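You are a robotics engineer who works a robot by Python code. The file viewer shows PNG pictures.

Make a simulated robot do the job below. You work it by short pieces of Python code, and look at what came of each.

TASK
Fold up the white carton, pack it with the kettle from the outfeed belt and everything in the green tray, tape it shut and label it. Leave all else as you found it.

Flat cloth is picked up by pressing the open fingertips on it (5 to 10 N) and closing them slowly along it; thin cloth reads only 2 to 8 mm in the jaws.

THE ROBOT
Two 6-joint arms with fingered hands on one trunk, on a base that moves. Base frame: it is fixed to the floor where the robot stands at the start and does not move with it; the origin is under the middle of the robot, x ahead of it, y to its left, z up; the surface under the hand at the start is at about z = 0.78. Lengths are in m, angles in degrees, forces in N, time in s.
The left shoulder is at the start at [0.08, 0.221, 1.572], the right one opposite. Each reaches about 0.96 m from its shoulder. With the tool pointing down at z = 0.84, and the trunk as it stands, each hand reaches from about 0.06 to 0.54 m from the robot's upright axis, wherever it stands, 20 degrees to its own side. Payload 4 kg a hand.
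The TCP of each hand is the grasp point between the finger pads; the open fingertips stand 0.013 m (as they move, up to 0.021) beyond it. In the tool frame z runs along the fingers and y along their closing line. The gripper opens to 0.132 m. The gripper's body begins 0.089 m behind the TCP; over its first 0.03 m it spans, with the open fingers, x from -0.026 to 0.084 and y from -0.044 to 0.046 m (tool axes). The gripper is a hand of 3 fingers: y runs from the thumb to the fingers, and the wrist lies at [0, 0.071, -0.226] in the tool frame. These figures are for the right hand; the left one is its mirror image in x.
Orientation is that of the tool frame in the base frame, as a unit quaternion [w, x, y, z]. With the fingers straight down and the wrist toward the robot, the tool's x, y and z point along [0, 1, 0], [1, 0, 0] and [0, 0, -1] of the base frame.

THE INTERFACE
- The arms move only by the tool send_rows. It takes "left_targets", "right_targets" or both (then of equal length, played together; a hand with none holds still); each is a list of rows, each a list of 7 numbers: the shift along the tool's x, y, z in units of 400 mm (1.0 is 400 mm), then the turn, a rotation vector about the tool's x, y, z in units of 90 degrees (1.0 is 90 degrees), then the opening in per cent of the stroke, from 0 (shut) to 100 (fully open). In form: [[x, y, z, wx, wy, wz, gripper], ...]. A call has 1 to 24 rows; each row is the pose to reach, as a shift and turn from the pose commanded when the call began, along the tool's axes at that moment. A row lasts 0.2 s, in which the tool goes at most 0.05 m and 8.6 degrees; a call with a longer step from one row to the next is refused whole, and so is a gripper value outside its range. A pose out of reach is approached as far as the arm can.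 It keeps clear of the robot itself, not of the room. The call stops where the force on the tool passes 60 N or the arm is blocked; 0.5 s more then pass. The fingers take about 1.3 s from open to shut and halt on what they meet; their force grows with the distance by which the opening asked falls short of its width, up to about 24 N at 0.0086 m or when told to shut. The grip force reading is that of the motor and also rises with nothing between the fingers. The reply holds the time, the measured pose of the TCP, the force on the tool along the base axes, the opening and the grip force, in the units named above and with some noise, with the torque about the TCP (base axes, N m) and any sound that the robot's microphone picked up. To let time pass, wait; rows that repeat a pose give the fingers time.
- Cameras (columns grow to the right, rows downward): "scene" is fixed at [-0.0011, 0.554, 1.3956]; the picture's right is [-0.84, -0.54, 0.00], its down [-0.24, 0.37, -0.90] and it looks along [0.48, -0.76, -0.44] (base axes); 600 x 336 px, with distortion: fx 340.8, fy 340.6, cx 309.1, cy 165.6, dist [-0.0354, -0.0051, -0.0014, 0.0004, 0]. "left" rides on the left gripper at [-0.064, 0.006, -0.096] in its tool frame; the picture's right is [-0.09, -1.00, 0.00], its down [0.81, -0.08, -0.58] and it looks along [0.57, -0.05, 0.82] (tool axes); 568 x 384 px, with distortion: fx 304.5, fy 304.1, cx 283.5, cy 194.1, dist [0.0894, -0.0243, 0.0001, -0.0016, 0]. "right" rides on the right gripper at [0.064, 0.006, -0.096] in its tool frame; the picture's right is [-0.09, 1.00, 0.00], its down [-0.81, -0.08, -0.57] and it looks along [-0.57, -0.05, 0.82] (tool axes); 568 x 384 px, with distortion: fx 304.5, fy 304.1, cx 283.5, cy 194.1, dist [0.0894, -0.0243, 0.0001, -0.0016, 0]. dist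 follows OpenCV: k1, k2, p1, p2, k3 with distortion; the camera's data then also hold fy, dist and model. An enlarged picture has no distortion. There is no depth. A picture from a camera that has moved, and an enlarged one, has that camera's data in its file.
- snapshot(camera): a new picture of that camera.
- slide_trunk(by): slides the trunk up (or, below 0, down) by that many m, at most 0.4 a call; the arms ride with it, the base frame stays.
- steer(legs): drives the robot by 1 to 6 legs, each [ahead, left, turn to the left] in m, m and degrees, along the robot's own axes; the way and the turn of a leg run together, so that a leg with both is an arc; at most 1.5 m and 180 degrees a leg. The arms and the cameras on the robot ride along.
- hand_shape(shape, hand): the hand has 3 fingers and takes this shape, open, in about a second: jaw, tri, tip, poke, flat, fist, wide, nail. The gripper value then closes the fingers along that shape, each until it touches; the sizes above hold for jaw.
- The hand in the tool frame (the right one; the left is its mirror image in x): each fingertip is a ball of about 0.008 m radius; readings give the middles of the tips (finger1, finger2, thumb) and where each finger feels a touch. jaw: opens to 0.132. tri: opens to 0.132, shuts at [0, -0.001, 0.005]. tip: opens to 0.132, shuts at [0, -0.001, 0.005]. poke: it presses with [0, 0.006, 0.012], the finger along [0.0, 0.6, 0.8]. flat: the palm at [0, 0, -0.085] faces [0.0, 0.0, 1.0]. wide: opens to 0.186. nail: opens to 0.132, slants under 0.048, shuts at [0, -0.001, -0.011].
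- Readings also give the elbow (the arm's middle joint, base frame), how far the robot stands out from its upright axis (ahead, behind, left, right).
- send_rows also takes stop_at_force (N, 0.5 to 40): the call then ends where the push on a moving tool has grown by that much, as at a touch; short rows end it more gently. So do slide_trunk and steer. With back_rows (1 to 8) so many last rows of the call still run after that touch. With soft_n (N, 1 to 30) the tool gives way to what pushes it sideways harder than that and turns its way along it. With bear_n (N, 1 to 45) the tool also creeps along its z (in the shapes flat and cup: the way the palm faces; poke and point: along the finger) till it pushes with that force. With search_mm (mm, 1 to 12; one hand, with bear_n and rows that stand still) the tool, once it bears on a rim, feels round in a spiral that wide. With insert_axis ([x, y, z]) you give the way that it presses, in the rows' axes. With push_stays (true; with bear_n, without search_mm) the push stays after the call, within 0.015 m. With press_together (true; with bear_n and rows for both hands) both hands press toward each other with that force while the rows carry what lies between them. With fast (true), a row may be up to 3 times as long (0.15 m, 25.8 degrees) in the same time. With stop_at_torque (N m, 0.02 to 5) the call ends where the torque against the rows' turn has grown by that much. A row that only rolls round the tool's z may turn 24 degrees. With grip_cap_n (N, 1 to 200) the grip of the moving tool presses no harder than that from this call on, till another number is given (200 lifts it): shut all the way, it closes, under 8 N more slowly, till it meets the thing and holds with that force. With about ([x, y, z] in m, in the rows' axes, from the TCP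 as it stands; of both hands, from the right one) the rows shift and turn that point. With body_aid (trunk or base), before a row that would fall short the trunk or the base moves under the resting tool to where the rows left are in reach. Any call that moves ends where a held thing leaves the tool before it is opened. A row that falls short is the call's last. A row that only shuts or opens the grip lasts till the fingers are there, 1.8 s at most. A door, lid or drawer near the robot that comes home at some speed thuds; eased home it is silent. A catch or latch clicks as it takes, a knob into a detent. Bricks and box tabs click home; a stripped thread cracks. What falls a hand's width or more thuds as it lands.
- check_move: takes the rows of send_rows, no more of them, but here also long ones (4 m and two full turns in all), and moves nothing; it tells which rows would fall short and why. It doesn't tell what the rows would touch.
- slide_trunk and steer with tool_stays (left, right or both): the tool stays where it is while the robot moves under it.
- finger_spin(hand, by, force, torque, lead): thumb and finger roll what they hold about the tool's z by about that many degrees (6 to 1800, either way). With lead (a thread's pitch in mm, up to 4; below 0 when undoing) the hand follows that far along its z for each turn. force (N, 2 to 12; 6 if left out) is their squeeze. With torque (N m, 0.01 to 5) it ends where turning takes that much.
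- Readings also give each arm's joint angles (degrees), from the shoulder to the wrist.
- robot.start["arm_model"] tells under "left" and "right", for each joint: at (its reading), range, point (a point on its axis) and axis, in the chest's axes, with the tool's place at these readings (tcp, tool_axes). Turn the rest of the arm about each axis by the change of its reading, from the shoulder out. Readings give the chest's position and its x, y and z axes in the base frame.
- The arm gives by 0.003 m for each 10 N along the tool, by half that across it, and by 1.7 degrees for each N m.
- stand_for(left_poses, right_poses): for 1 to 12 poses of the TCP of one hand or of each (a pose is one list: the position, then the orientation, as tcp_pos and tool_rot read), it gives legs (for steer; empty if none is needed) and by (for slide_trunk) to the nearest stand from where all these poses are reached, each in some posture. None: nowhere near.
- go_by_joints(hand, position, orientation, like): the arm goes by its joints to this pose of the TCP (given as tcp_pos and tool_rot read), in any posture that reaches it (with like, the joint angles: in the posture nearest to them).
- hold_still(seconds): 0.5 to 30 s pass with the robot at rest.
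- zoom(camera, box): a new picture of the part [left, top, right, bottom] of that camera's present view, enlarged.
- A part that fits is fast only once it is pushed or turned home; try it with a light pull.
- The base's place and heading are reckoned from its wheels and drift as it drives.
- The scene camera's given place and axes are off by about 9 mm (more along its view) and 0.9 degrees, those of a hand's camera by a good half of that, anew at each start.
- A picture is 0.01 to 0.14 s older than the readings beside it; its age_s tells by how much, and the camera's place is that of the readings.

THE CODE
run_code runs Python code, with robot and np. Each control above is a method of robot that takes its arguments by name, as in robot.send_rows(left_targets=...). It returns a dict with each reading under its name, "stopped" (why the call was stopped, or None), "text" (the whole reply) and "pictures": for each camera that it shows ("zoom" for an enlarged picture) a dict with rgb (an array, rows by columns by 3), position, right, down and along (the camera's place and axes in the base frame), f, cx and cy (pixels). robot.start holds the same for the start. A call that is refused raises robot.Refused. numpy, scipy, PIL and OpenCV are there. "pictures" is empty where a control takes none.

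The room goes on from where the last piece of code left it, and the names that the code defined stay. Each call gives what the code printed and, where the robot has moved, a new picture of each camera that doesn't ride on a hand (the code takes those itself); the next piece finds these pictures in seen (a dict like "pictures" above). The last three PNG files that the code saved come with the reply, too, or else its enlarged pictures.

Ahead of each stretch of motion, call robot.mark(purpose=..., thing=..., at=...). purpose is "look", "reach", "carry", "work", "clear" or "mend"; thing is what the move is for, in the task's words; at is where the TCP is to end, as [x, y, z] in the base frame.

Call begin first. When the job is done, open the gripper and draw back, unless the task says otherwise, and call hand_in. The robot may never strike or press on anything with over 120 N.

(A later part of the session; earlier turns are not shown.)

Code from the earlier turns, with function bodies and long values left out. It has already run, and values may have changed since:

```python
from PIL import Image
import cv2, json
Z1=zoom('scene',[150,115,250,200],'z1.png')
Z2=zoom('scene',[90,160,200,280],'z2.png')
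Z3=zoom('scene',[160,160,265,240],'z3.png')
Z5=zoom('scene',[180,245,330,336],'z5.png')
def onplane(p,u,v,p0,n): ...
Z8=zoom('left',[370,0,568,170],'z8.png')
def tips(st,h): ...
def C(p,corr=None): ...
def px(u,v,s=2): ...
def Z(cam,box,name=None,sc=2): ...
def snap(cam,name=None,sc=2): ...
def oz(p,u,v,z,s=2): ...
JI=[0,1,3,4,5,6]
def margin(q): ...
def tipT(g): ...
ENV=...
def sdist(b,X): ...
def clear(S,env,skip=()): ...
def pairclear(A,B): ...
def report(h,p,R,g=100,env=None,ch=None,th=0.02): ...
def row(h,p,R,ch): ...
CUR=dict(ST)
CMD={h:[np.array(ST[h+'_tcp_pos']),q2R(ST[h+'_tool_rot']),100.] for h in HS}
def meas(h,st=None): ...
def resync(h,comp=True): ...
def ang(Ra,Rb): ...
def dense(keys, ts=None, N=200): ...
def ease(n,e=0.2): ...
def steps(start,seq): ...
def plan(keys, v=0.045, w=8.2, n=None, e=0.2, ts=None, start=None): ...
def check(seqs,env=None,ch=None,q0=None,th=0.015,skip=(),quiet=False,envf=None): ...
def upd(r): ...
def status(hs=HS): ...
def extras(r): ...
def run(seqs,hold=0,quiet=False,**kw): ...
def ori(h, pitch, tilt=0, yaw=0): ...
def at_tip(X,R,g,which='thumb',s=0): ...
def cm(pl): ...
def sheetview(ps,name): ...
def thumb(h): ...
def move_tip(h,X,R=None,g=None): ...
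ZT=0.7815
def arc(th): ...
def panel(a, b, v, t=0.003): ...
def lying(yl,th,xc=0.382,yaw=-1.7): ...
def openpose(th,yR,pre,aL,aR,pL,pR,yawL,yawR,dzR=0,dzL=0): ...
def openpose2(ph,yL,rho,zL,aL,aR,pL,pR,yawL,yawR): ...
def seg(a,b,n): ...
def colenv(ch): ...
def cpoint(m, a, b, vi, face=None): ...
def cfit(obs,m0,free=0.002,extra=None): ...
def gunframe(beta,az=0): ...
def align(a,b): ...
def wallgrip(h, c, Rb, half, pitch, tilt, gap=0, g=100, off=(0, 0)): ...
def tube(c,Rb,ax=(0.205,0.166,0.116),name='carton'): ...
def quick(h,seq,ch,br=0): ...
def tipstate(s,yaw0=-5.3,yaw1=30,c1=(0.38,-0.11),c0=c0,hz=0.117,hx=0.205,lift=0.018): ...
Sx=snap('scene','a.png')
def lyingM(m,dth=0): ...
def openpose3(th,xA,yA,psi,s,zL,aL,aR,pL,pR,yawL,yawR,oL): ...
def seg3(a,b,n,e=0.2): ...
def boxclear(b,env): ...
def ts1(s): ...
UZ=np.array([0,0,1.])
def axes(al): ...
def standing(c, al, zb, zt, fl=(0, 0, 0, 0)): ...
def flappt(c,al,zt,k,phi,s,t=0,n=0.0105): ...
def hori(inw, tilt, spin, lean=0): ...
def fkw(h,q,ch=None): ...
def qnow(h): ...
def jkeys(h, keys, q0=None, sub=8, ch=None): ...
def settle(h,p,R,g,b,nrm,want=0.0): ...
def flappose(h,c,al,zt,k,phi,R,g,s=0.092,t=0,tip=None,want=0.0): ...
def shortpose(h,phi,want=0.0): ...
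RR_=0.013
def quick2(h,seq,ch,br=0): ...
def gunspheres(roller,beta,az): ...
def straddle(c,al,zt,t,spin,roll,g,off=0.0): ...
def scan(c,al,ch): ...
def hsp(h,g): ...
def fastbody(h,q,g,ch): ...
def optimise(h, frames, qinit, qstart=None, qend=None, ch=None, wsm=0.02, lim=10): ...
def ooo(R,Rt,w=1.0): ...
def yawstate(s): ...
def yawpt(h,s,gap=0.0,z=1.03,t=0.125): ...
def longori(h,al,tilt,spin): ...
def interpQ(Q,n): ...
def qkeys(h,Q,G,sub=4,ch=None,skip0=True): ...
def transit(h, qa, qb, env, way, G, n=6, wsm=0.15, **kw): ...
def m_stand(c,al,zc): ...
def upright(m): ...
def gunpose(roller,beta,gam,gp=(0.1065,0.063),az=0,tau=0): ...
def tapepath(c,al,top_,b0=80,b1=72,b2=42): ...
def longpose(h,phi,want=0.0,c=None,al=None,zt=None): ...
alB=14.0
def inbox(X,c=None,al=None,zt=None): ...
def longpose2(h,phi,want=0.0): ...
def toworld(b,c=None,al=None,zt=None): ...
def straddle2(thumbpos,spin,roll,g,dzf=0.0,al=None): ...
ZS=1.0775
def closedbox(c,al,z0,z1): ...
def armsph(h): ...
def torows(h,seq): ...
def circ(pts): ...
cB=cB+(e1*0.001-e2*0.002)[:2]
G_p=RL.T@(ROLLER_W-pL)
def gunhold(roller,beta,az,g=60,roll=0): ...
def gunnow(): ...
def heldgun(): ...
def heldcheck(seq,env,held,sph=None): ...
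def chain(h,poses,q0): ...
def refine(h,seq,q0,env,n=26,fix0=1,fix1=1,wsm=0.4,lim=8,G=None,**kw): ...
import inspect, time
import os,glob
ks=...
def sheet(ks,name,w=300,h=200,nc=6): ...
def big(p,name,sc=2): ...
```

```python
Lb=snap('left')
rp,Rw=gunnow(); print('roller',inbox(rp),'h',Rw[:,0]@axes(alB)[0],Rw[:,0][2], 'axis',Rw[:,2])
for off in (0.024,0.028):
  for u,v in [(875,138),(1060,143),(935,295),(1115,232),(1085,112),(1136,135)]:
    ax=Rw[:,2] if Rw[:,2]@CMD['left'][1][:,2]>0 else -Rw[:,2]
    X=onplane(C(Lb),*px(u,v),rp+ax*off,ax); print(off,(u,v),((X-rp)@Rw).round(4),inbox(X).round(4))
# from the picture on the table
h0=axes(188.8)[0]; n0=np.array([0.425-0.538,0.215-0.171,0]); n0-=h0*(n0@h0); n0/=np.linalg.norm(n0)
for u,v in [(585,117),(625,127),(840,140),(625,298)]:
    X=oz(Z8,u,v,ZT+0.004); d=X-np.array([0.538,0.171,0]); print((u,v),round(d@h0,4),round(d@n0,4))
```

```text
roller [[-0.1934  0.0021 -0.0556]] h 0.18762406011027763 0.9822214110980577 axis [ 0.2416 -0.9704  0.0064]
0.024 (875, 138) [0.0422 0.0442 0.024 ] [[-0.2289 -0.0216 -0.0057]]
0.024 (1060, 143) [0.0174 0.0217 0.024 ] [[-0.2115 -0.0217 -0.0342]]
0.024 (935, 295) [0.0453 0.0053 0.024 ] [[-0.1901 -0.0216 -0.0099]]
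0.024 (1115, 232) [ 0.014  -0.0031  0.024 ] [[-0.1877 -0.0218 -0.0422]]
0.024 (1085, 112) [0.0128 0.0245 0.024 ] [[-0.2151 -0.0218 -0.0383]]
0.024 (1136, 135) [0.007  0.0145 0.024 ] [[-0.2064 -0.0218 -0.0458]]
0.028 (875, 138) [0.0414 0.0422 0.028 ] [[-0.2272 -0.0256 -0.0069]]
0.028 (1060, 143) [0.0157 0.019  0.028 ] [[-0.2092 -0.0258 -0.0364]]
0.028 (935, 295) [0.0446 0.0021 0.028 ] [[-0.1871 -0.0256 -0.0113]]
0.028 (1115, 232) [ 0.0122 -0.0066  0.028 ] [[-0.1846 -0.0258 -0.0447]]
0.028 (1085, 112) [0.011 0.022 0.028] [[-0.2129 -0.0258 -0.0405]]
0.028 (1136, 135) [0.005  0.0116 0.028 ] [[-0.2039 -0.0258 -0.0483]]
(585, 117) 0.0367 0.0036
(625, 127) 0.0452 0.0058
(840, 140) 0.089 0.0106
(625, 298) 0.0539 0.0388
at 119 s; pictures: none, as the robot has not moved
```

```python
resync('left')
def gp(t,z,beta,e2=0.0,g=60): return gunhold(toworld([t,e2,z],zt=ZS),beta,alB,g)
def gstat():
    rp,Rw=gunnow(); a,b=axes(alB); F=np.array(CUR['left_force']); Fr=np.array(CUR['right_force'])
    print('roller',inbox(rp,zt=ZS)[0].round(4),'beta %.1f'%np.degrees(np.arctan2(Rw[2,0],Rw[:,0]@a)),'F box',np.round([F@a,F@b,F[2]],1),'T',CUR['left_torque'],'| right F box',np.round([Fr@a,Fr@b,Fr[2]],1))
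p0=gp(-0.1934,-0.058,79); p1=gp(-0.186,-0.061,79); p2=gp(-0.173,-0.061,79)
seq=[p1]+[gp(t,-0.061,79) for t in np.arange(-0.184,-0.1719,0.002)]
check({'left':seq},env={k:ENV[k] for k in ('table','column')})
robot.mark(purpose='work',thing='tape on the carton bottom: roller onto the near end wall',at=[float(x) for x in gp(-0.179,-0.061,79)[0]])
r=run({'left':seq},stop_at_force=4); gstat(); print(r['text'])
```

```text
left 8 rows; margin (np.float64(21.8), 'J4', 5) ikerr 0.0001 dq 9 end [-67, -42, 125, -28, -29, -8] {}
arms 0.046 ('tip/fore', 0)
  >> left_touch: [[-0.0105, 0.0536, 0.0051], [0.011, 0.0528, 0.0049], [0.0009, -0.052, 0.0036]]
  >> right_touch: [[0.0154, 0.0498, 0.0137], -, [0.0051, -0.0546, 0.0146]]
  >> heard: rip
  >> stopped in row 7 (left hand): the force on the tool changed by as much as was asked; the commanded pose now lies on the row's line, as far along as the tool got
STOPPED: stopped in row 7 (left hand): the force on the tool changed by as much as was asked; the commanded pose now lies on the row's line, as far along as the tool got
t 121.0
l tcp [ 0.2055 -0.0904  1.1306] err [-0.2 -0.  -0.7] 0.0 deg F [-1.6, -0.3, -4.6] T [-0.04, 0.18, 0.02] w 0.0983 gf 24.2 q [-72, -43, 125, -33, -31, 0]
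roller [-0.1793  0.0012 -0.062 ] beta 78.1 F box [-1.6  0.1 -4.6] T [-0.04, 0.18, 0.02] | right F box [-0.7  0.3  3.5]
t: 121.0
left_tcp_pos: [0.2055, -0.0904, 1.1306]
left_tool_rot: [0.649, 0.698, -0.117, 0.28]
left_force: [-1.6, -0.3, -4.6]
left_torque: [-0.04, 0.18, 0.02]
left_grip_width: 0.0983
left_grip_force: 24.2
left_shape: jaw
left_fingertips: [[-0.0125, 0.0579, 0.0058], [0.0125, 0.0573, 0.0063], [-0.0001, -0.0581, 0.0033]]
left_touch: [[-0.0105, 0.0536, 0.0051], [0.011, 0.0528, 0.0049], [0.0009, -0.052, 0.0036]]
left_joint angles: [-71.6, -42.7, 0.0, 125.4, -33.3, -31.4, 0.0]
left_elbow: [0.0084, 0.4355, 1.2713]
right_tcp_pos: [0.5057, -0.0327, 1.0967]
right_tool_rot: [0.33, -0.505, 0.747, 0.28]
right_force: [-0.7, 0.1, 3.5]
right_torque: [0.0, -0.01, -0.01]
right_grip_width: 0.0809
right_grip_force: 0.2
right_shape: jaw
right_fingertips: [[0.0121, 0.0481, 0.0054], [-0.0124, 0.0486, 0.0053], [0.0001, -0.0499, 0.0041]]
right_touch: [[0.0154, 0.0498, 0.0137], -, [0.0051, -0.0546, 0.0146]]
right_joint angles: [-7.8, -9.7, 0.0, 114.0, 19.4, -49.4, -136.0]
right_elbow: [0.0536, -0.2246, 1.1969]
left joints allow a turn about the tool's z of: [110.0, -210.0]
trunk travel left (down, up): [-0.826, 0.014]
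robot x, y, heading: [-0.0029, 0.0033, 0.1]
stands out: [0.571, 0.29, 0.514, 0.301]
chest position: [0.001, -0.0006, 1.5718]
chest axes: [[1.0, 0.0, -0.0008], [0.0, 1.0, -0.0003], [0.0008, 0.0003, 1.0]]
heard: rip
stopped in row 7 (left hand): the force on the tool changed by as much as was asked; the commanded pose now lies on the row's line, as far along as the tool got
at 121 s; pictures: scene
```

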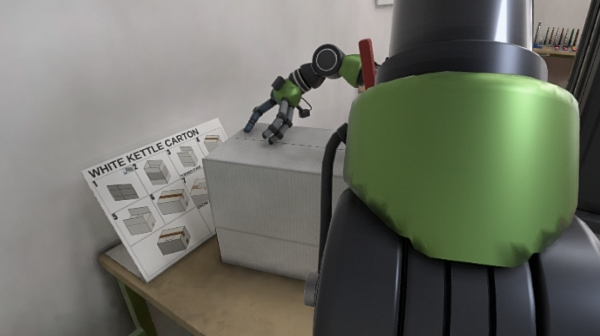

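```python
resync('right'); pr,Rr,gr=CMD['right']; pR=(pr+np.array([0,0,-0.005]),Rr,gr)
print('cmd roller',inbox(CMD['left'][0]+CMD['left'][1]@G_p,zt=ZS))
TE=-0.1672; pre=0.0025
ks=[(TE-RR_+pre,-0.061,79),(TE-RR_+pre,-0.055,79),(TE-RR_+pre,-0.043,79),(TE-RR_+pre,-0.029,78.5),(TE-RR_+pre,-0.015,77.5),(TE-RR_+pre,-0.004,76.5)]
for a_ in (20,45,70): ks.append((TE-(RR_-pre)*np.cos(np.radians(a_)),-0.001+(RR_-pre+0.001)*np.sin(np.radians(a_)),76))
ks+=[(TE+0.003,RR_-0.002,75.5),(TE+0.012,RR_-0.002,75),(TE+0.022,RR_-0.002,75)]
seq=[gp(*k) for k in ks]
pl={'left':seq,'right':[pR]*len(seq)}
check(pl,env={k:ENV[k] for k in ('table','column')})
robot.mark(purpose='work',thing='tape on the carton bottom: up the near wall and over the edge',at=[float(x) for x in seq[-1][0]])
r=run(pl); gstat()
a=snap('scene','a.png'); b=snap('left','b.png'); c=snap('right','c.png')
```

```text
cmd roller [[-0.179   0.0011 -0.0613]]
left 12 rows; margin (np.float64(8.5), 'J4', 9) ikerr 0.0002 dq 8 end [-49, -42, 138, 7, -40, -45] {}
right 12 rows; margin (np.float64(34.4), 'J4', 0) ikerr 0.0001 dq 1 end [-8, -9, 113, 20, -49, -136] {}
arms 0.046 ('tip/fore', 3)
  >> left_touch: [[-0.0102, 0.0539, 0.0058], [0.0112, 0.0534, 0.005], [0.0005, -0.0526, 0.0041]]
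  >> right_touch: [[0.0156, 0.0503, 0.0143], -, [0.0046, -0.0548, 0.0143]]
  >> heard: rip
t 124.7
l tcp [ 0.2441 -0.0842  1.2067] err [-0.7 -2.6  1.3] 0.7 deg F [0.8, 0.7, -4.6] T [0.02, 0.05, -0.01] w 0.0978 gf 24.1 q [-51, -42, 138, 4, -40, -42]
r tcp [ 0.5069 -0.0303  1.0961] err [1.  2.2 5.1] 0.2 deg F [0.8, -0.5, 10.6] T [0.07, 0.06, 0.05] w 0.0813 gf 0.1 q [-8, -10, 114, 20, -49, -136]
roller [-0.1453 -0.0022  0.0126] beta 75.6 F box [ 0.9  0.5 -4.6] T [0.02, 0.05, -0.01] | right F box [ 0.7 -0.7 10.6]
at 125 s; pictures: scene, a.png, b.png, c.png
```

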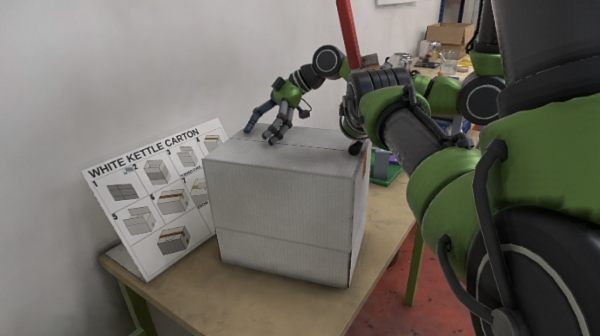

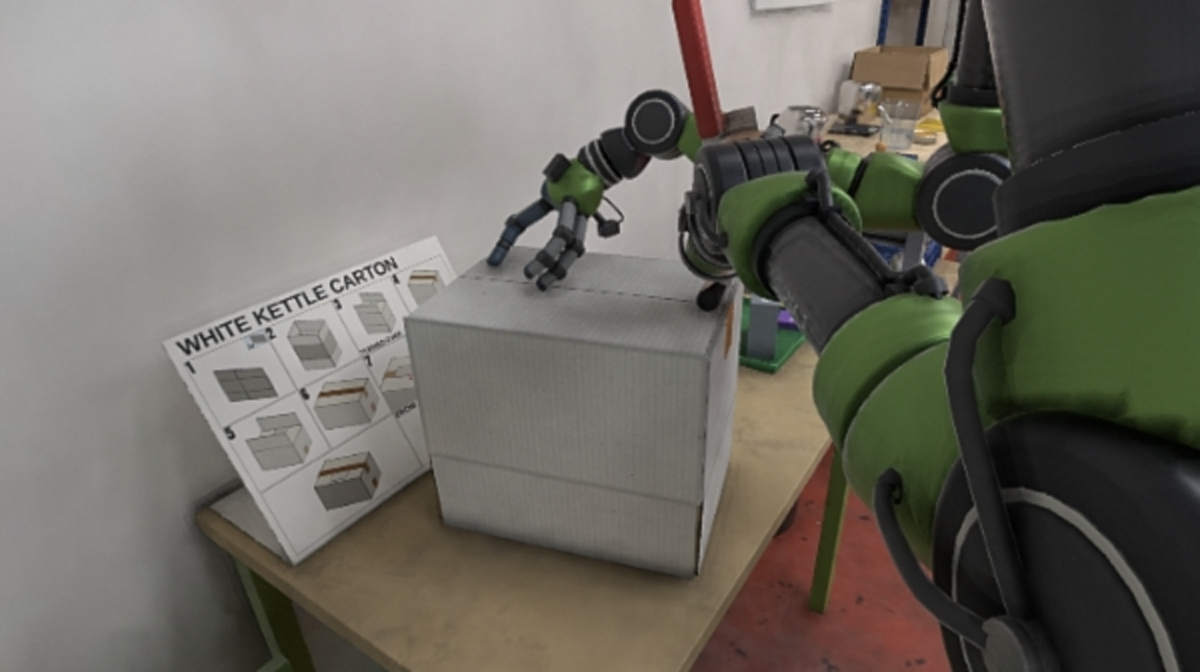

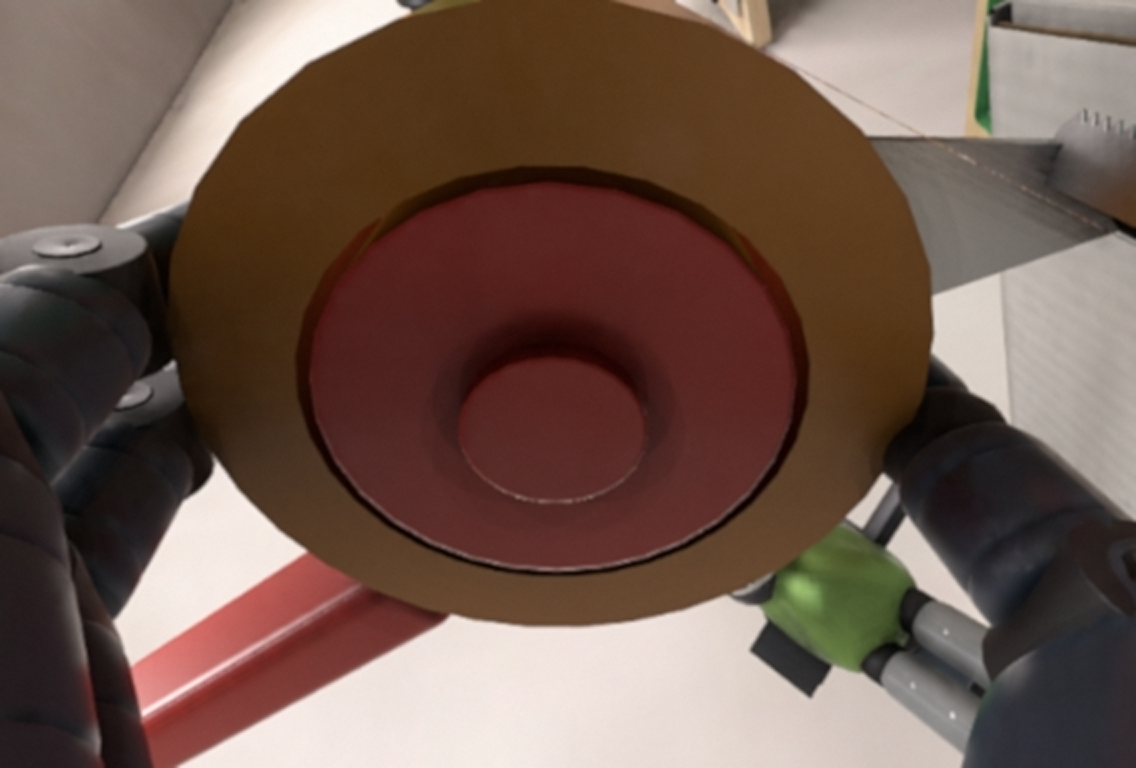

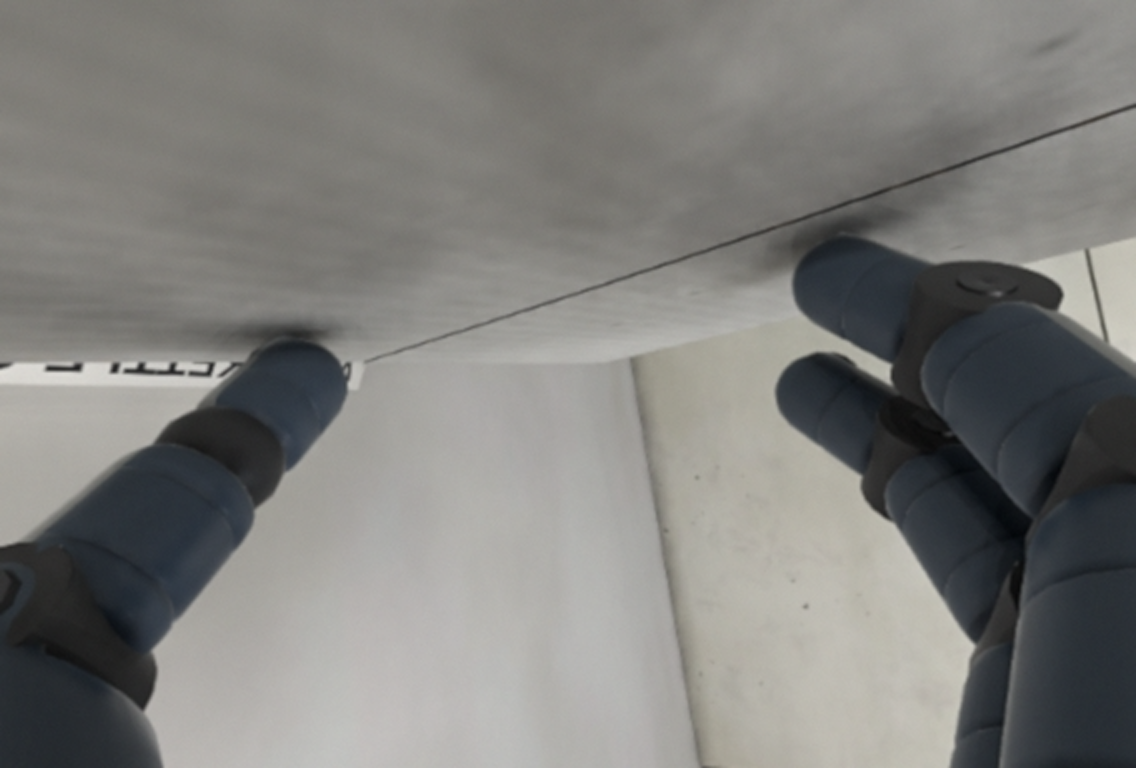

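```python
a=Z('scene',[320,122,410,190],'a.png'); b=Z('left',[440,0,568,130],'b.png')
```

```text
at 125 s; pictures: a.png, b.png
```

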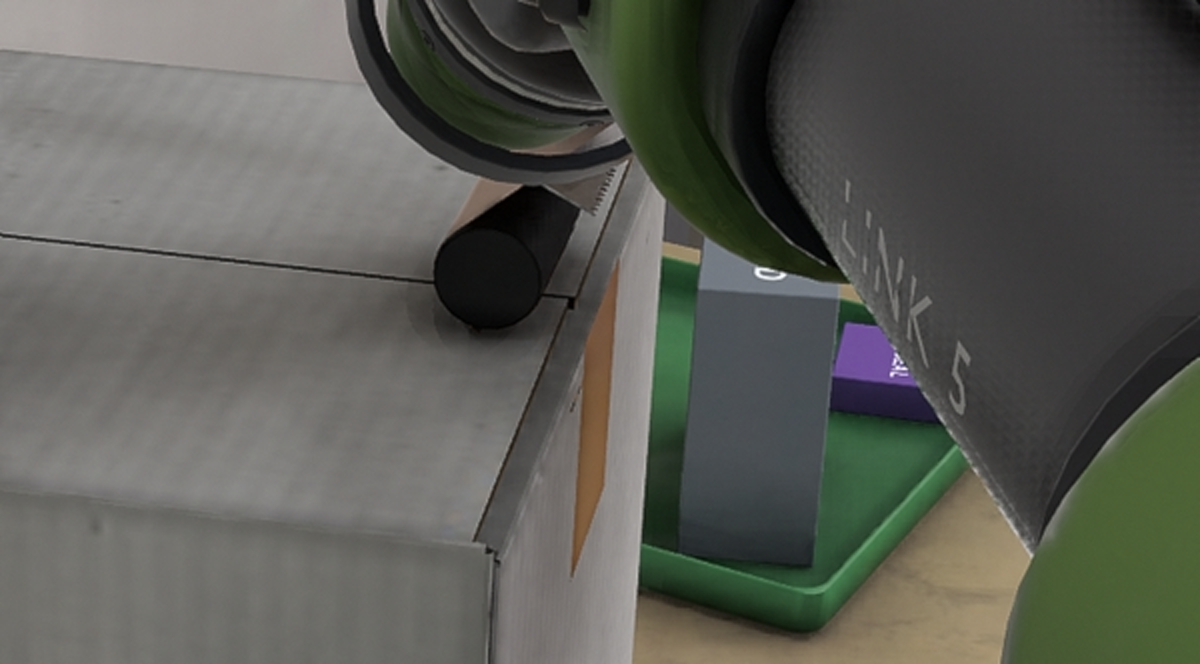

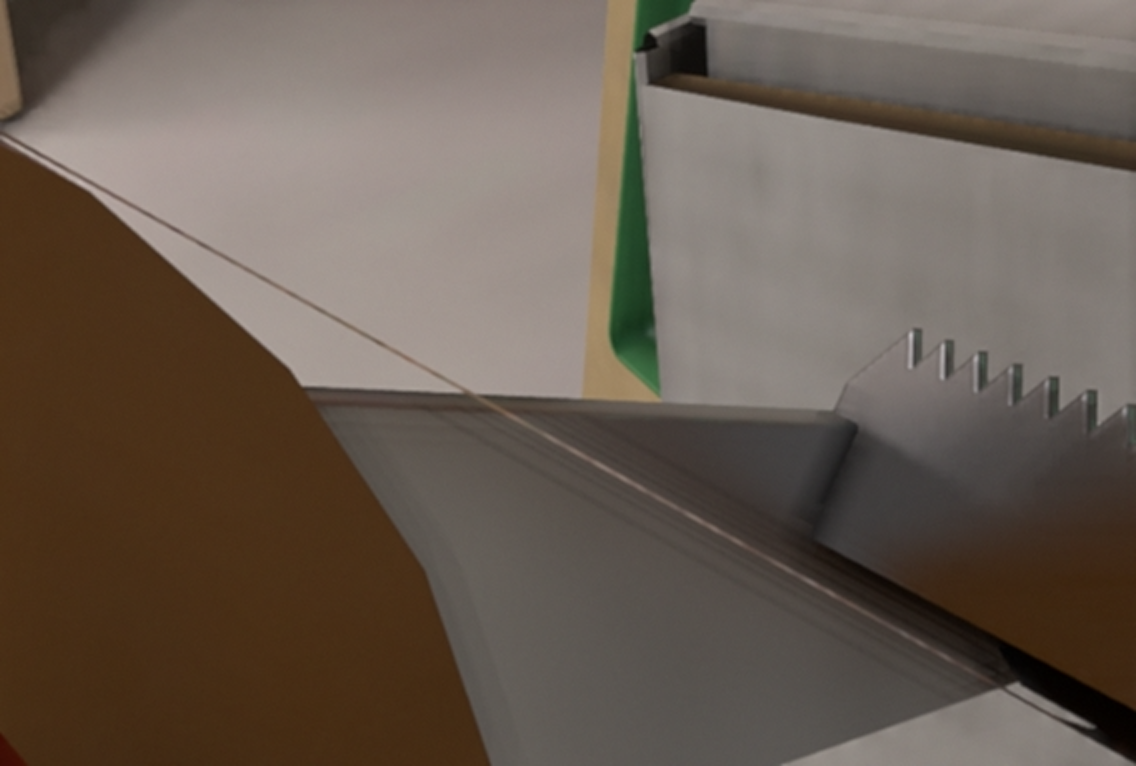

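```python
pr,Rr,gr=CMD['right']; pR=(pr+np.array([0,0,-0.0015]),Rr,gr)
seq=[gp(-0.152,0.0115,75,0.002),gp(-0.163,0.0115,75.5,0.002),gp(-0.171,0.0095,76,0.002),gp(-0.1735,0.0065,76,0.002),gp(-0.1735,0.0045,76,0.002),gp(-0.1735,0.0035,76,0.002),gp(-0.1735,0.0035,76,0.002)]
pl={'left':seq,'right':[pR]*len(seq)}
robot.mark(purpose='mend',thing='tape on the carton bottom: press it onto the near edge',at=[float(x) for x in seq[-1][0]])
r=run(pl); gstat(); print(CUR.get('left_mean force'))
a=Z('scene',[320,122,410,190],'a.png')
```

```text
>> left_touch: [[-0.0106, 0.0535, 0.0063], [0.0109, 0.0532, 0.0049], [0.0011, -0.0517, 0.0038]]
  >> right_touch: [[0.0161, 0.0525, 0.0139], -, [0.0049, -0.0552, 0.0144]]
t 126.2
l tcp [ 0.2125 -0.0877  1.1986] err [-2.4 -0.7  1.3] 0.8 deg F [0.5, 0.1, -4.3] T [0.01, 0.04, 0.02] w 0.0978 gf 24.2 q [-66, -44, 138, -18, -38, -18]
r tcp [ 0.5069 -0.0304  1.096 ] err [1.  2.1 6.5] 0.3 deg F [0.0, 0.4, 12.2] T [0.05, 0.01, 0.0] w 0.0822 gf 0.0 q [-8, -10, 114, 20, -49, -136]
roller [-0.1744  0.0019  0.0052] beta 76.8 F box [ 0.5 -0.  -4.3] T [0.01, 0.04, 0.02] | right F box [ 0.1  0.4 12.2]
[0.21, -0.15, -4.43]
at 126 s; pictures: scene, a.png
```

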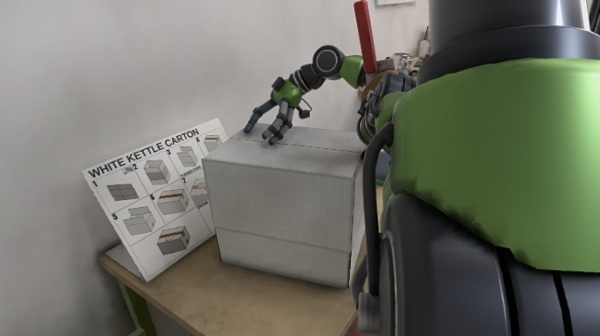

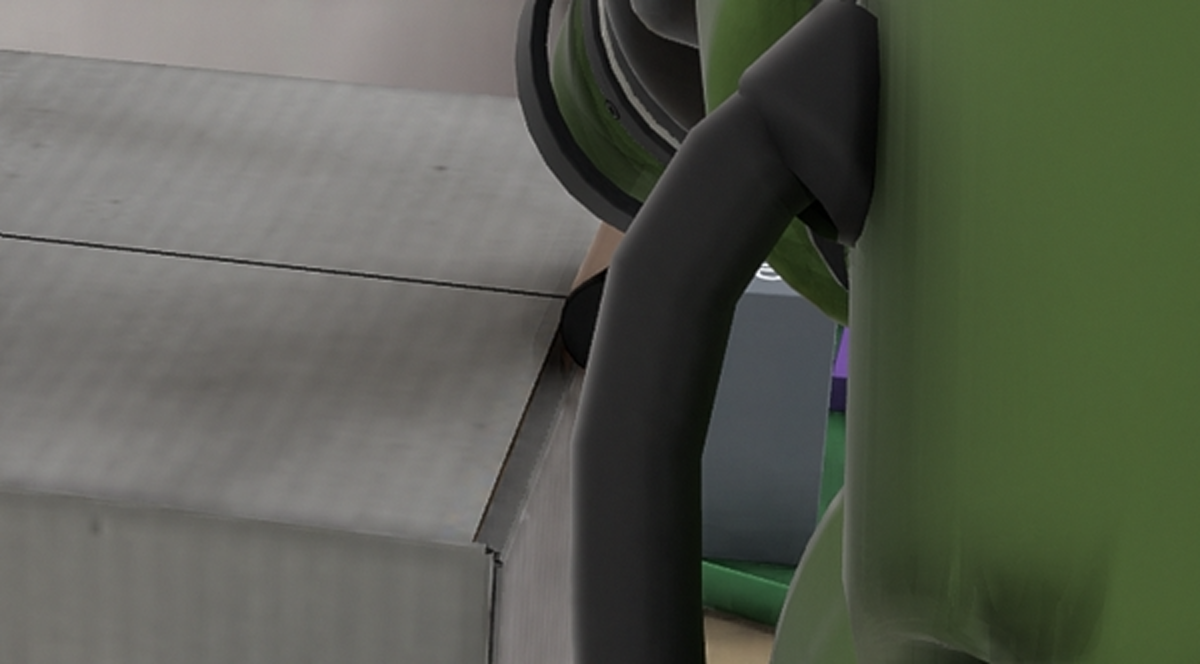

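```python
ks=[(-0.1735,0.0025,76),(-0.1725,0.0025,76),(-0.1705,0.004,76),(-0.1675,0.006,76),(-0.1635,0.008,75.5),(-0.158,0.009,75),(-0.150,0.009,75),(-0.140,0.009,75),(-0.130,0.009,75),(-0.123,0.009,75)]
seq=[gp(t,z,b_,0.002) for t,z,b_ in ks]
check({'left':seq},env={k:ENV[k] for k in ('table','column')})
dn=[float(x) for x in CMD['left'][1].T@np.array([0,0,-1.0])]
robot.mark(purpose='work',thing='tape on the carton bottom: along the seam',at=[float(x) for x in seq[-1][0]])
try:
    r=run({'left':seq},bear_n=7,insert_axis=dn); gstat(); status()
    a=Z('scene',[310,118,410,190],'a.png')
except robot.Refused as e: print('refused',e)
```

```text
left 10 rows; margin (np.float64(9.1), 'J4', 5) ikerr 0.0002 dq 6 end [-40, -40, 137, 17, -43, -58] {}
  >> left_touch: [[-0.0101, 0.0582, 0.0044], [0.0107, 0.0573, 0.0035], [0.0008, -0.0476, 0.0047]]
  >> right_touch: [[0.0164, 0.0422, 0.0142], -, [0.0051, -0.0529, 0.0143]]
  >> heard: rip
t 128.8
l tcp [ 0.2597 -0.0777  1.1987] err [-1.9 -0.8  0.7] 0.0 deg F [-12.6, -4.0, 4.7] T [-0.3, 1.19, -0.05] w 0.0963 gf 23.7 q [-42, -40, 136, 17, -42, -56]
roller [-0.1327 -0.0014  0.0037] beta 73.6 F box [-13.2  -0.8   4.7] T [-0.3, 1.19, -0.05] | right F box [ 3.4 -0.7 12.4]
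l tcp [ 0.2597 -0.0777  1.1987] err [-1.9 -0.8  0.7] 0.0 deg F [-12.6, -4.0, 4.7] T [-0.3, 1.19, -0.05] w 0.0963 gf 23.7 q [-42, -40, 136, 17, -42, -56]
r tcp [ 0.5066 -0.0307  1.0964] err [0.7 1.8 6.9] 0.5 deg F [3.5, 0.2, 12.4] T [0.1, 0.21, 0.01] w 0.0747 gf 0.0 q [-8, -9, 113, 20, -49, -136]
at 129 s; pictures: scene, a.png
```

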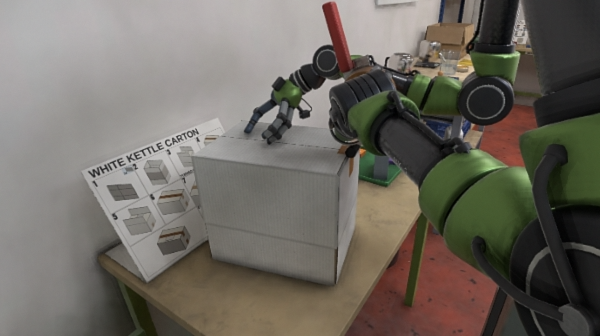

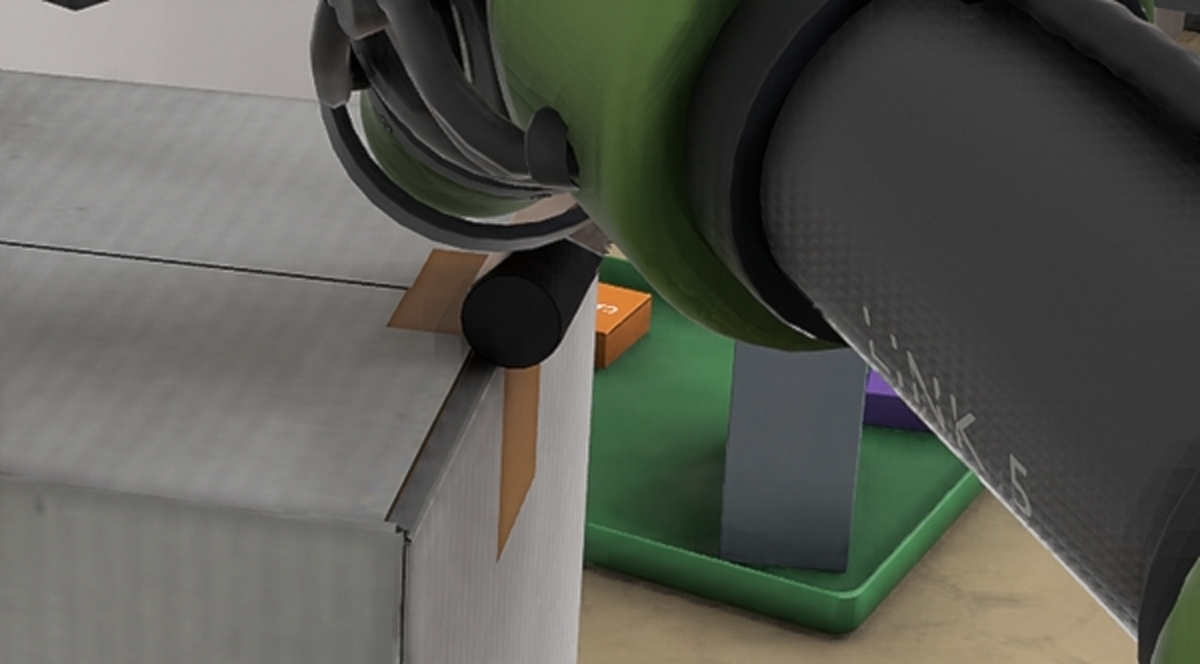

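```python
a=Z('scene',[170,100,410,300],'a.png'); b=snap('left','b.png'); c=snap('right','c.png'); print(CUR['text'])
```

```text
t: 128.8
left_tcp_pos: [0.2597, -0.0777, 1.1987]
left_tool_rot: [0.665, 0.697, -0.094, 0.252]
left_force: [-12.6, -4.0, 4.7]
left_torque: [-0.3, 1.19, -0.05]
left_grip_width: 0.0963
left_grip_force: 23.7
left_shape: jaw
left_fingertips: [[-0.0118, 0.0628, 0.0034], [0.012, 0.0614, 0.0046], [0.0003, -0.0536, 0.0046]]
left_touch: [[-0.0101, 0.0582, 0.0044], [0.0107, 0.0573, 0.0035], [0.0008, -0.0476, 0.0047]]
left_joint angles: [-41.5, -40.5, 0.0, 136.1, 17.3, -41.5, -55.7]
left_elbow: [-0.0796, 0.3653, 1.2651]
right_tcp_pos: [0.5066, -0.0307, 1.0964]
right_tool_rot: [0.331, -0.502, 0.747, 0.283]
right_force: [3.5, 0.2, 12.4]
right_torque: [0.1, 0.21, 0.01]
right_grip_width: 0.0747
right_grip_force: 0.0
right_shape: jaw
right_fingertips: [[0.0131, 0.0409, 0.0042], [-0.0117, 0.0461, 0.0049], [0.0006, -0.0476, 0.0042]]
right_touch: [[0.0164, 0.0422, 0.0142], -, [0.0051, -0.0529, 0.0143]]
right_joint angles: [-7.8, -9.4, 0.0, 113.2, 19.8, -49.0, -135.7]
right_elbow: [0.0563, -0.2222, 1.1983]
left joints allow a turn about the tool's z of: [30.0, -230.0]
trunk travel left (down, up): [-0.826, 0.014]
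robot x, y, heading: [-0.0029, 0.0033, 0.1]
stands out: [0.57, 0.29, 0.442, 0.302]
chest position: [-0.003, 0.0001, 1.5732]
chest axes: [[1.0, -0.0001, 0.0017], [0.0001, 1.0, 0.0], [-0.0017, 0.0, 1.0]]
heard: rip
at 129 s; pictures: a.png, b.png, c.png
```

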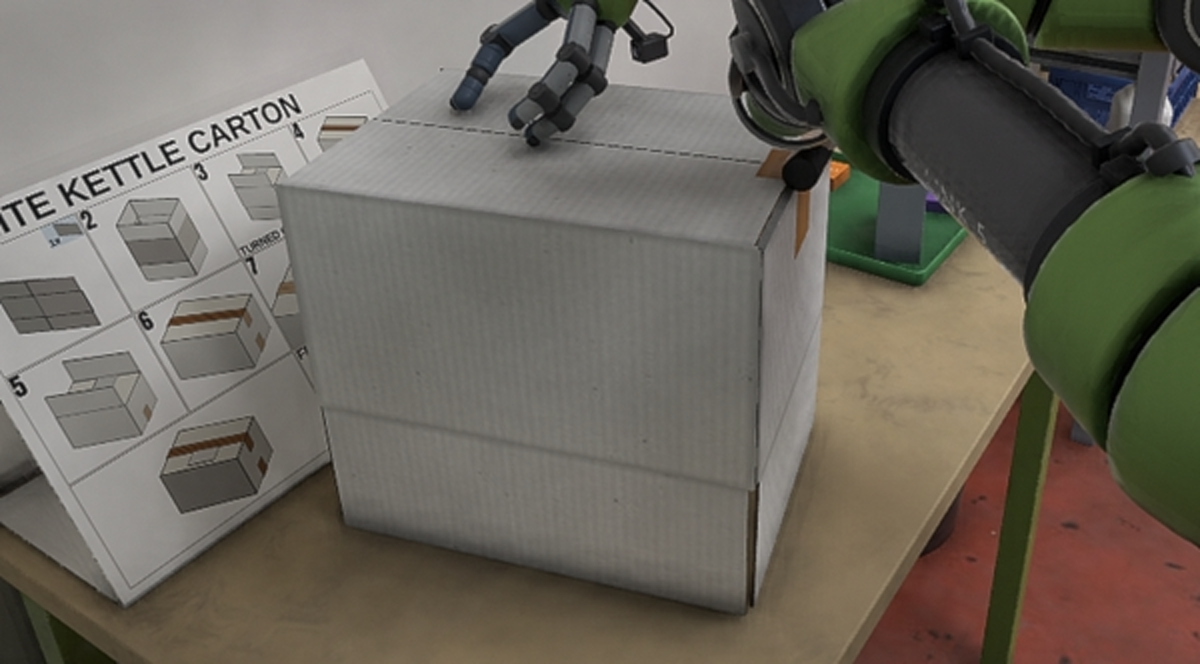

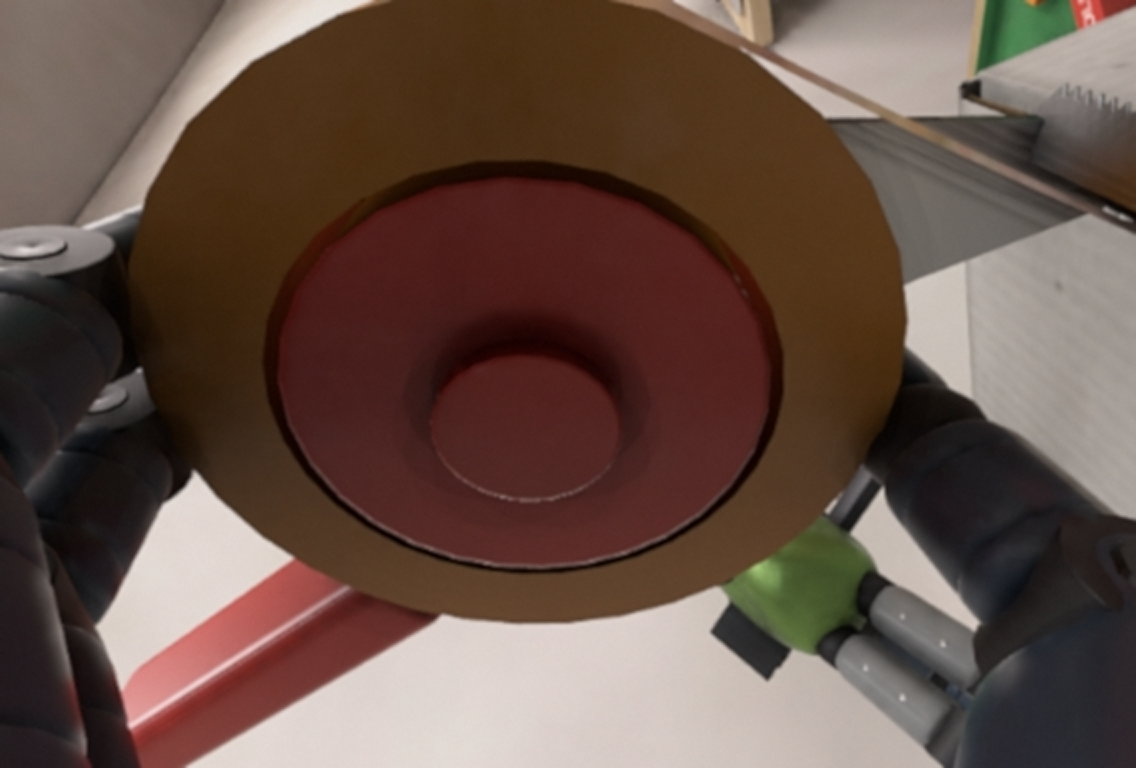

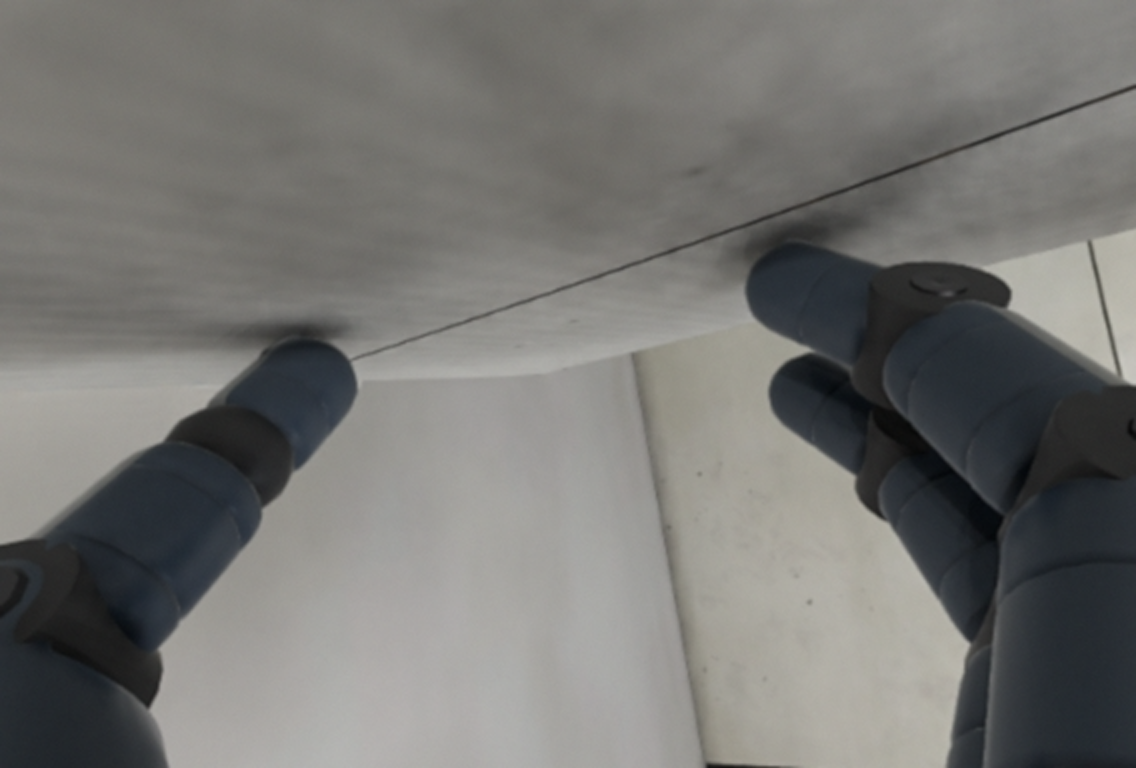

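```python
A1=a
for nm,(u,v),z in [('tNL',(756,247),ZS),('tFL',(275,184),ZS),('tFR',(442,68),ZS),('bFL',(345,525),ZT),('bNL',(745,613),ZT),('seamfar',(372,120),ZS),('seamnear',(765,162),ZS),('sheetfoot',(125,605),ZT)]:
    X=oz(A1,u,v,z+0.002); print(nm,X.round(4),inbox(X)[0].round(4))
S1=snap('scene')
d=np.abs(S1['rgb'].astype(int)-Sx['rgb'].astype(int)).astype(np.uint8)
Image.fromarray(cv2.resize(np.hstack([S1['rgb'][100:300,60:240],Sx['rgb'][100:300,60:240],np.minimum(255,d[100:300,60:240].astype(int)*3).astype(np.uint8)]),None,fx=3,fy=3)).save('a.png')
print(inbox(tips(CUR,'right'),zt=ZS))
b=Z('scene',[335,135,375,160],'b.png')
```

```text
tNL [0.2626 0.0351 1.0795] [-0.1304  0.1152  0.003 ]
tFL [0.5802 0.117  1.0795] [0.1975 0.1179 0.003 ]
tFR [ 0.6375 -0.1133  1.0795] [ 0.1974 -0.1194  0.003 ]
bFL [0.5756 0.1163 0.7835] [ 0.1929  0.1183 -0.293 ]
bNL [0.2636 0.0354 0.7835] [-0.1294  0.1154 -0.293 ]
seamfar [0.6051 0.0018 1.0795] [0.1939 0.0001 0.003 ]
seamnear [ 0.313  -0.0759  1.0795] [-0.1084 -0.0046  0.003 ]
sheetfoot [0.6522 0.2572 0.7835] [ 0.3014  0.2366 -0.293 ]
[[ 0.0528  0.0116  0.0098]
 [ 0.0588  0.0268  0.0291]
 [ 0.1312 -0.0313  0.0115]]
at 129 s; pictures: a.png, b.png
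```

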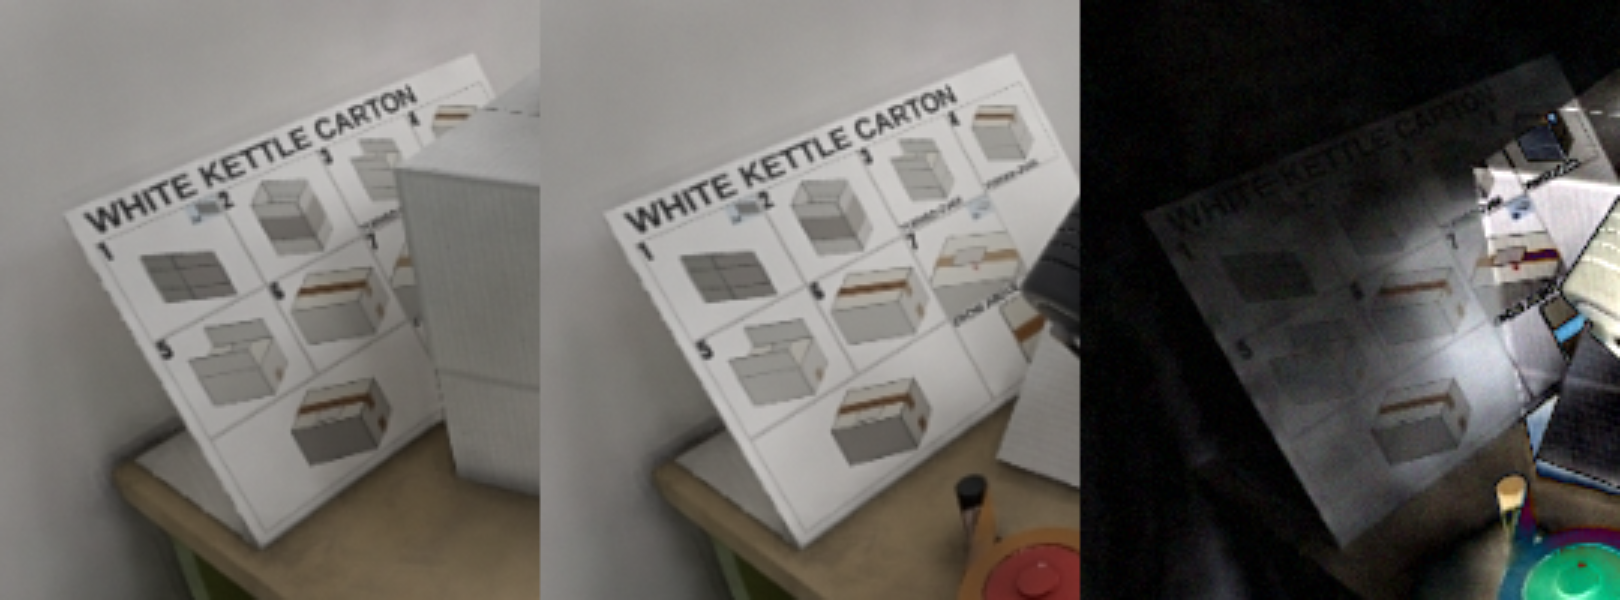

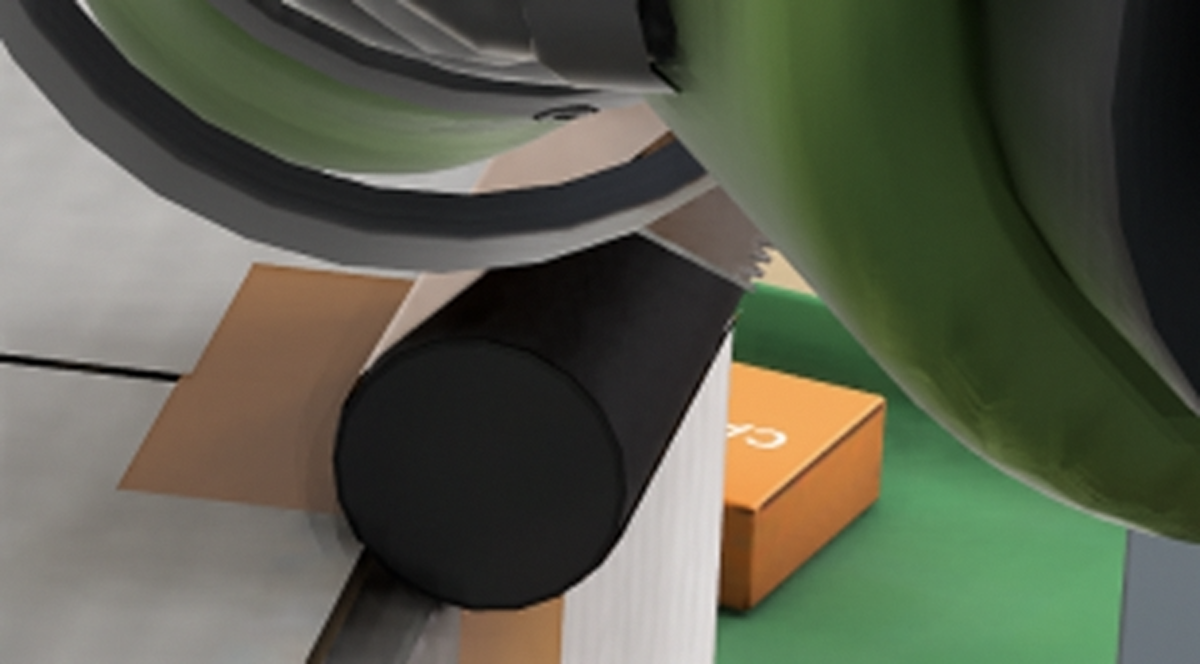

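```python
e1,e2=axes(alB); cB_old=cB.copy(); cB=cB+0.0325*e1[:2]-0.001*e2[:2]; print(cB)
B1=b
for nm,(u,v),y in [('roller centre',(482,473),0.025),('roller left',(336,455),0.025),('roller right',(626,490),0.025),('tape corner',(120,488),0.024),('flap end',(362,548),0.035),('seam at tape',(185,378),0.0)]:
    X=onplane(C(B1),*px(u,v),toworld([0,y,0]),e2); print(nm,inbox(X,zt=ZS)[0].round(4))
for nm,(u,v) in [('tape corner L',(120,488)),('tape corner R',(254,264)),('seam',(185,378)),('flap end',(362,548)),('flap end2',(310,660))]:
    print(nm,inbox(oz(B1,u,v,ZS+0.001),zt=ZS)[0].round(4))
gstat()
path=[gunhold(X,b_,alB) for X,b_ in tapepath(cB,alB,ZS)[4:]]
Q=chain('left',path,CUR['left_joint angles'])
for q,k in zip(Q,path): print(q[JI].round().astype(int),round(margin(q)),k[0].round(3),np.linalg.norm(fkw('left',q)[0]-k[0]).round(4))
```

```text
[ 0.4488 -0.0383]
roller centre [-0.1709  0.025   0.009 ]
roller left [-0.159   0.025   0.0091]
roller right [-0.1827  0.025   0.0089]
tape corner [-0.1409  0.024   0.0034]
flap end [-0.1633  0.035   0.0059]
seam at tape [-0.1409 -0.      0.0028]
tape corner L [-0.1398  0.019   0.001 ]
tape corner R [-0.1404 -0.0289  0.001 ]
seam [-0.1401 -0.0038  0.001 ]
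flap end [-0.1614  0.0249  0.001 ]
flap end2 [-0.1617  0.0463  0.001 ]
roller [-0.1652 -0.0004  0.0037] beta 73.6 F box [-13.2  -0.8   4.7] T [-0.3, 1.19, -0.05] | right F box [ 3.4 -0.7 12.4]
[-32 -36 136  25 -50 -64] 11 [ 0.288 -0.072  1.209] 0.0
[-25 -32 134  30 -56 -70] 13 [ 0.317 -0.065  1.209] 0.0
[-17 -26 130  35 -60 -78] 17 [ 0.364 -0.053  1.207] 0.0001
[-11 -18 124  38 -65 -82] 23 [ 0.417 -0.04   1.207] 0.0001
[ -6  -8 117  41 -71 -83] 30 [ 0.477 -0.025  1.209] 0.0001
[ -3   2 107  43 -76 -82] 39 [ 0.538 -0.009  1.21 ] 0.0001
[  0  14  92  46 -81 -80] 34 [0.609 0.008 1.211] 0.0002
[  1  20  81  48 -85 -77] 30 [0.642 0.017 1.196] 0.0
[  2  25  68  50 -85 -77] 30 [0.658 0.02  1.162] 0.0
[  2  25  62  50 -82 -82] 33 [0.658 0.02  1.132] 0.0
[  1  17  76  48 -75 -88] 40 [0.628 0.013 1.138] 0.0001
[ -1   9  85  48 -65 -98] 50 [0.598 0.005 1.136] 0.0
at 129 s; pictures: none, as the robot has not moved
```

```python
RR_=0.012
pr,Rr,gr=CMD['right']; pR=(pr+np.array([0,0,-0.003]),Rr,gr)
p,R,g=CMD['left']
seq=[(p+UZ*0.003-e1*0.002,R,g),(p+UZ*0.006-e1*0.002,R,g),(p+UZ*0.0075-e1*0.001,R,g),(p+UZ*0.0075,R,g),(p+UZ*0.0075,R,g)]
robot.mark(purpose='mend',thing='tape gun: lift the roller over the flap ends',at=[float(x) for x in seq[-1][0]])
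r=run({'left':seq,'right':[pR]*len(seq)}); gstat(); print(CUR['left_fingertips'],CUR['left_mean force'])
B2=Z('scene',[325,130,375,160],'b.png'); b=snap('left','c.png')
```

```text
>> left_touch: [[-0.0097, 0.0561, 0.0051], [0.011, 0.0556, 0.0033], [0.0015, -0.0499, 0.0042]]
  >> right_touch: [[0.0156, 0.0562, 0.014], -, [0.0058, -0.0551, 0.013]]
t 130.5
l tcp [ 0.263  -0.0757  1.2046] err [ 1.4  1.2 -0.9] 2.4 deg F [0.1, 0.4, -0.8] T [0.06, -0.05, 0.01] w 0.0954 gf 24.3 q [-42, -41, 137, 15, -41, -56]
r tcp [ 0.5047 -0.0324  1.0947] err [-1.2  0.1  8.2] 0.8 deg F [-2.0, -0.2, 18.1] T [0.07, -0.05, -0.02] w 0.0825 gf 0.1 q [-8, -10, 113, 20, -48, -136]
roller [-0.1567  0.0015  0.0108] beta 76.0 F box [ 0.2  0.4 -0.8] T [0.06, -0.05, 0.01] | right F box [-2.   0.3 18.1]
[[-0.0114, 0.0601, 0.0046], [0.0121, 0.0601, 0.0042], [0.0005, -0.0559, 0.0049]] [0.21, -0.15, -4.43]
at 130 s; pictures: scene, b.png, c.png
```

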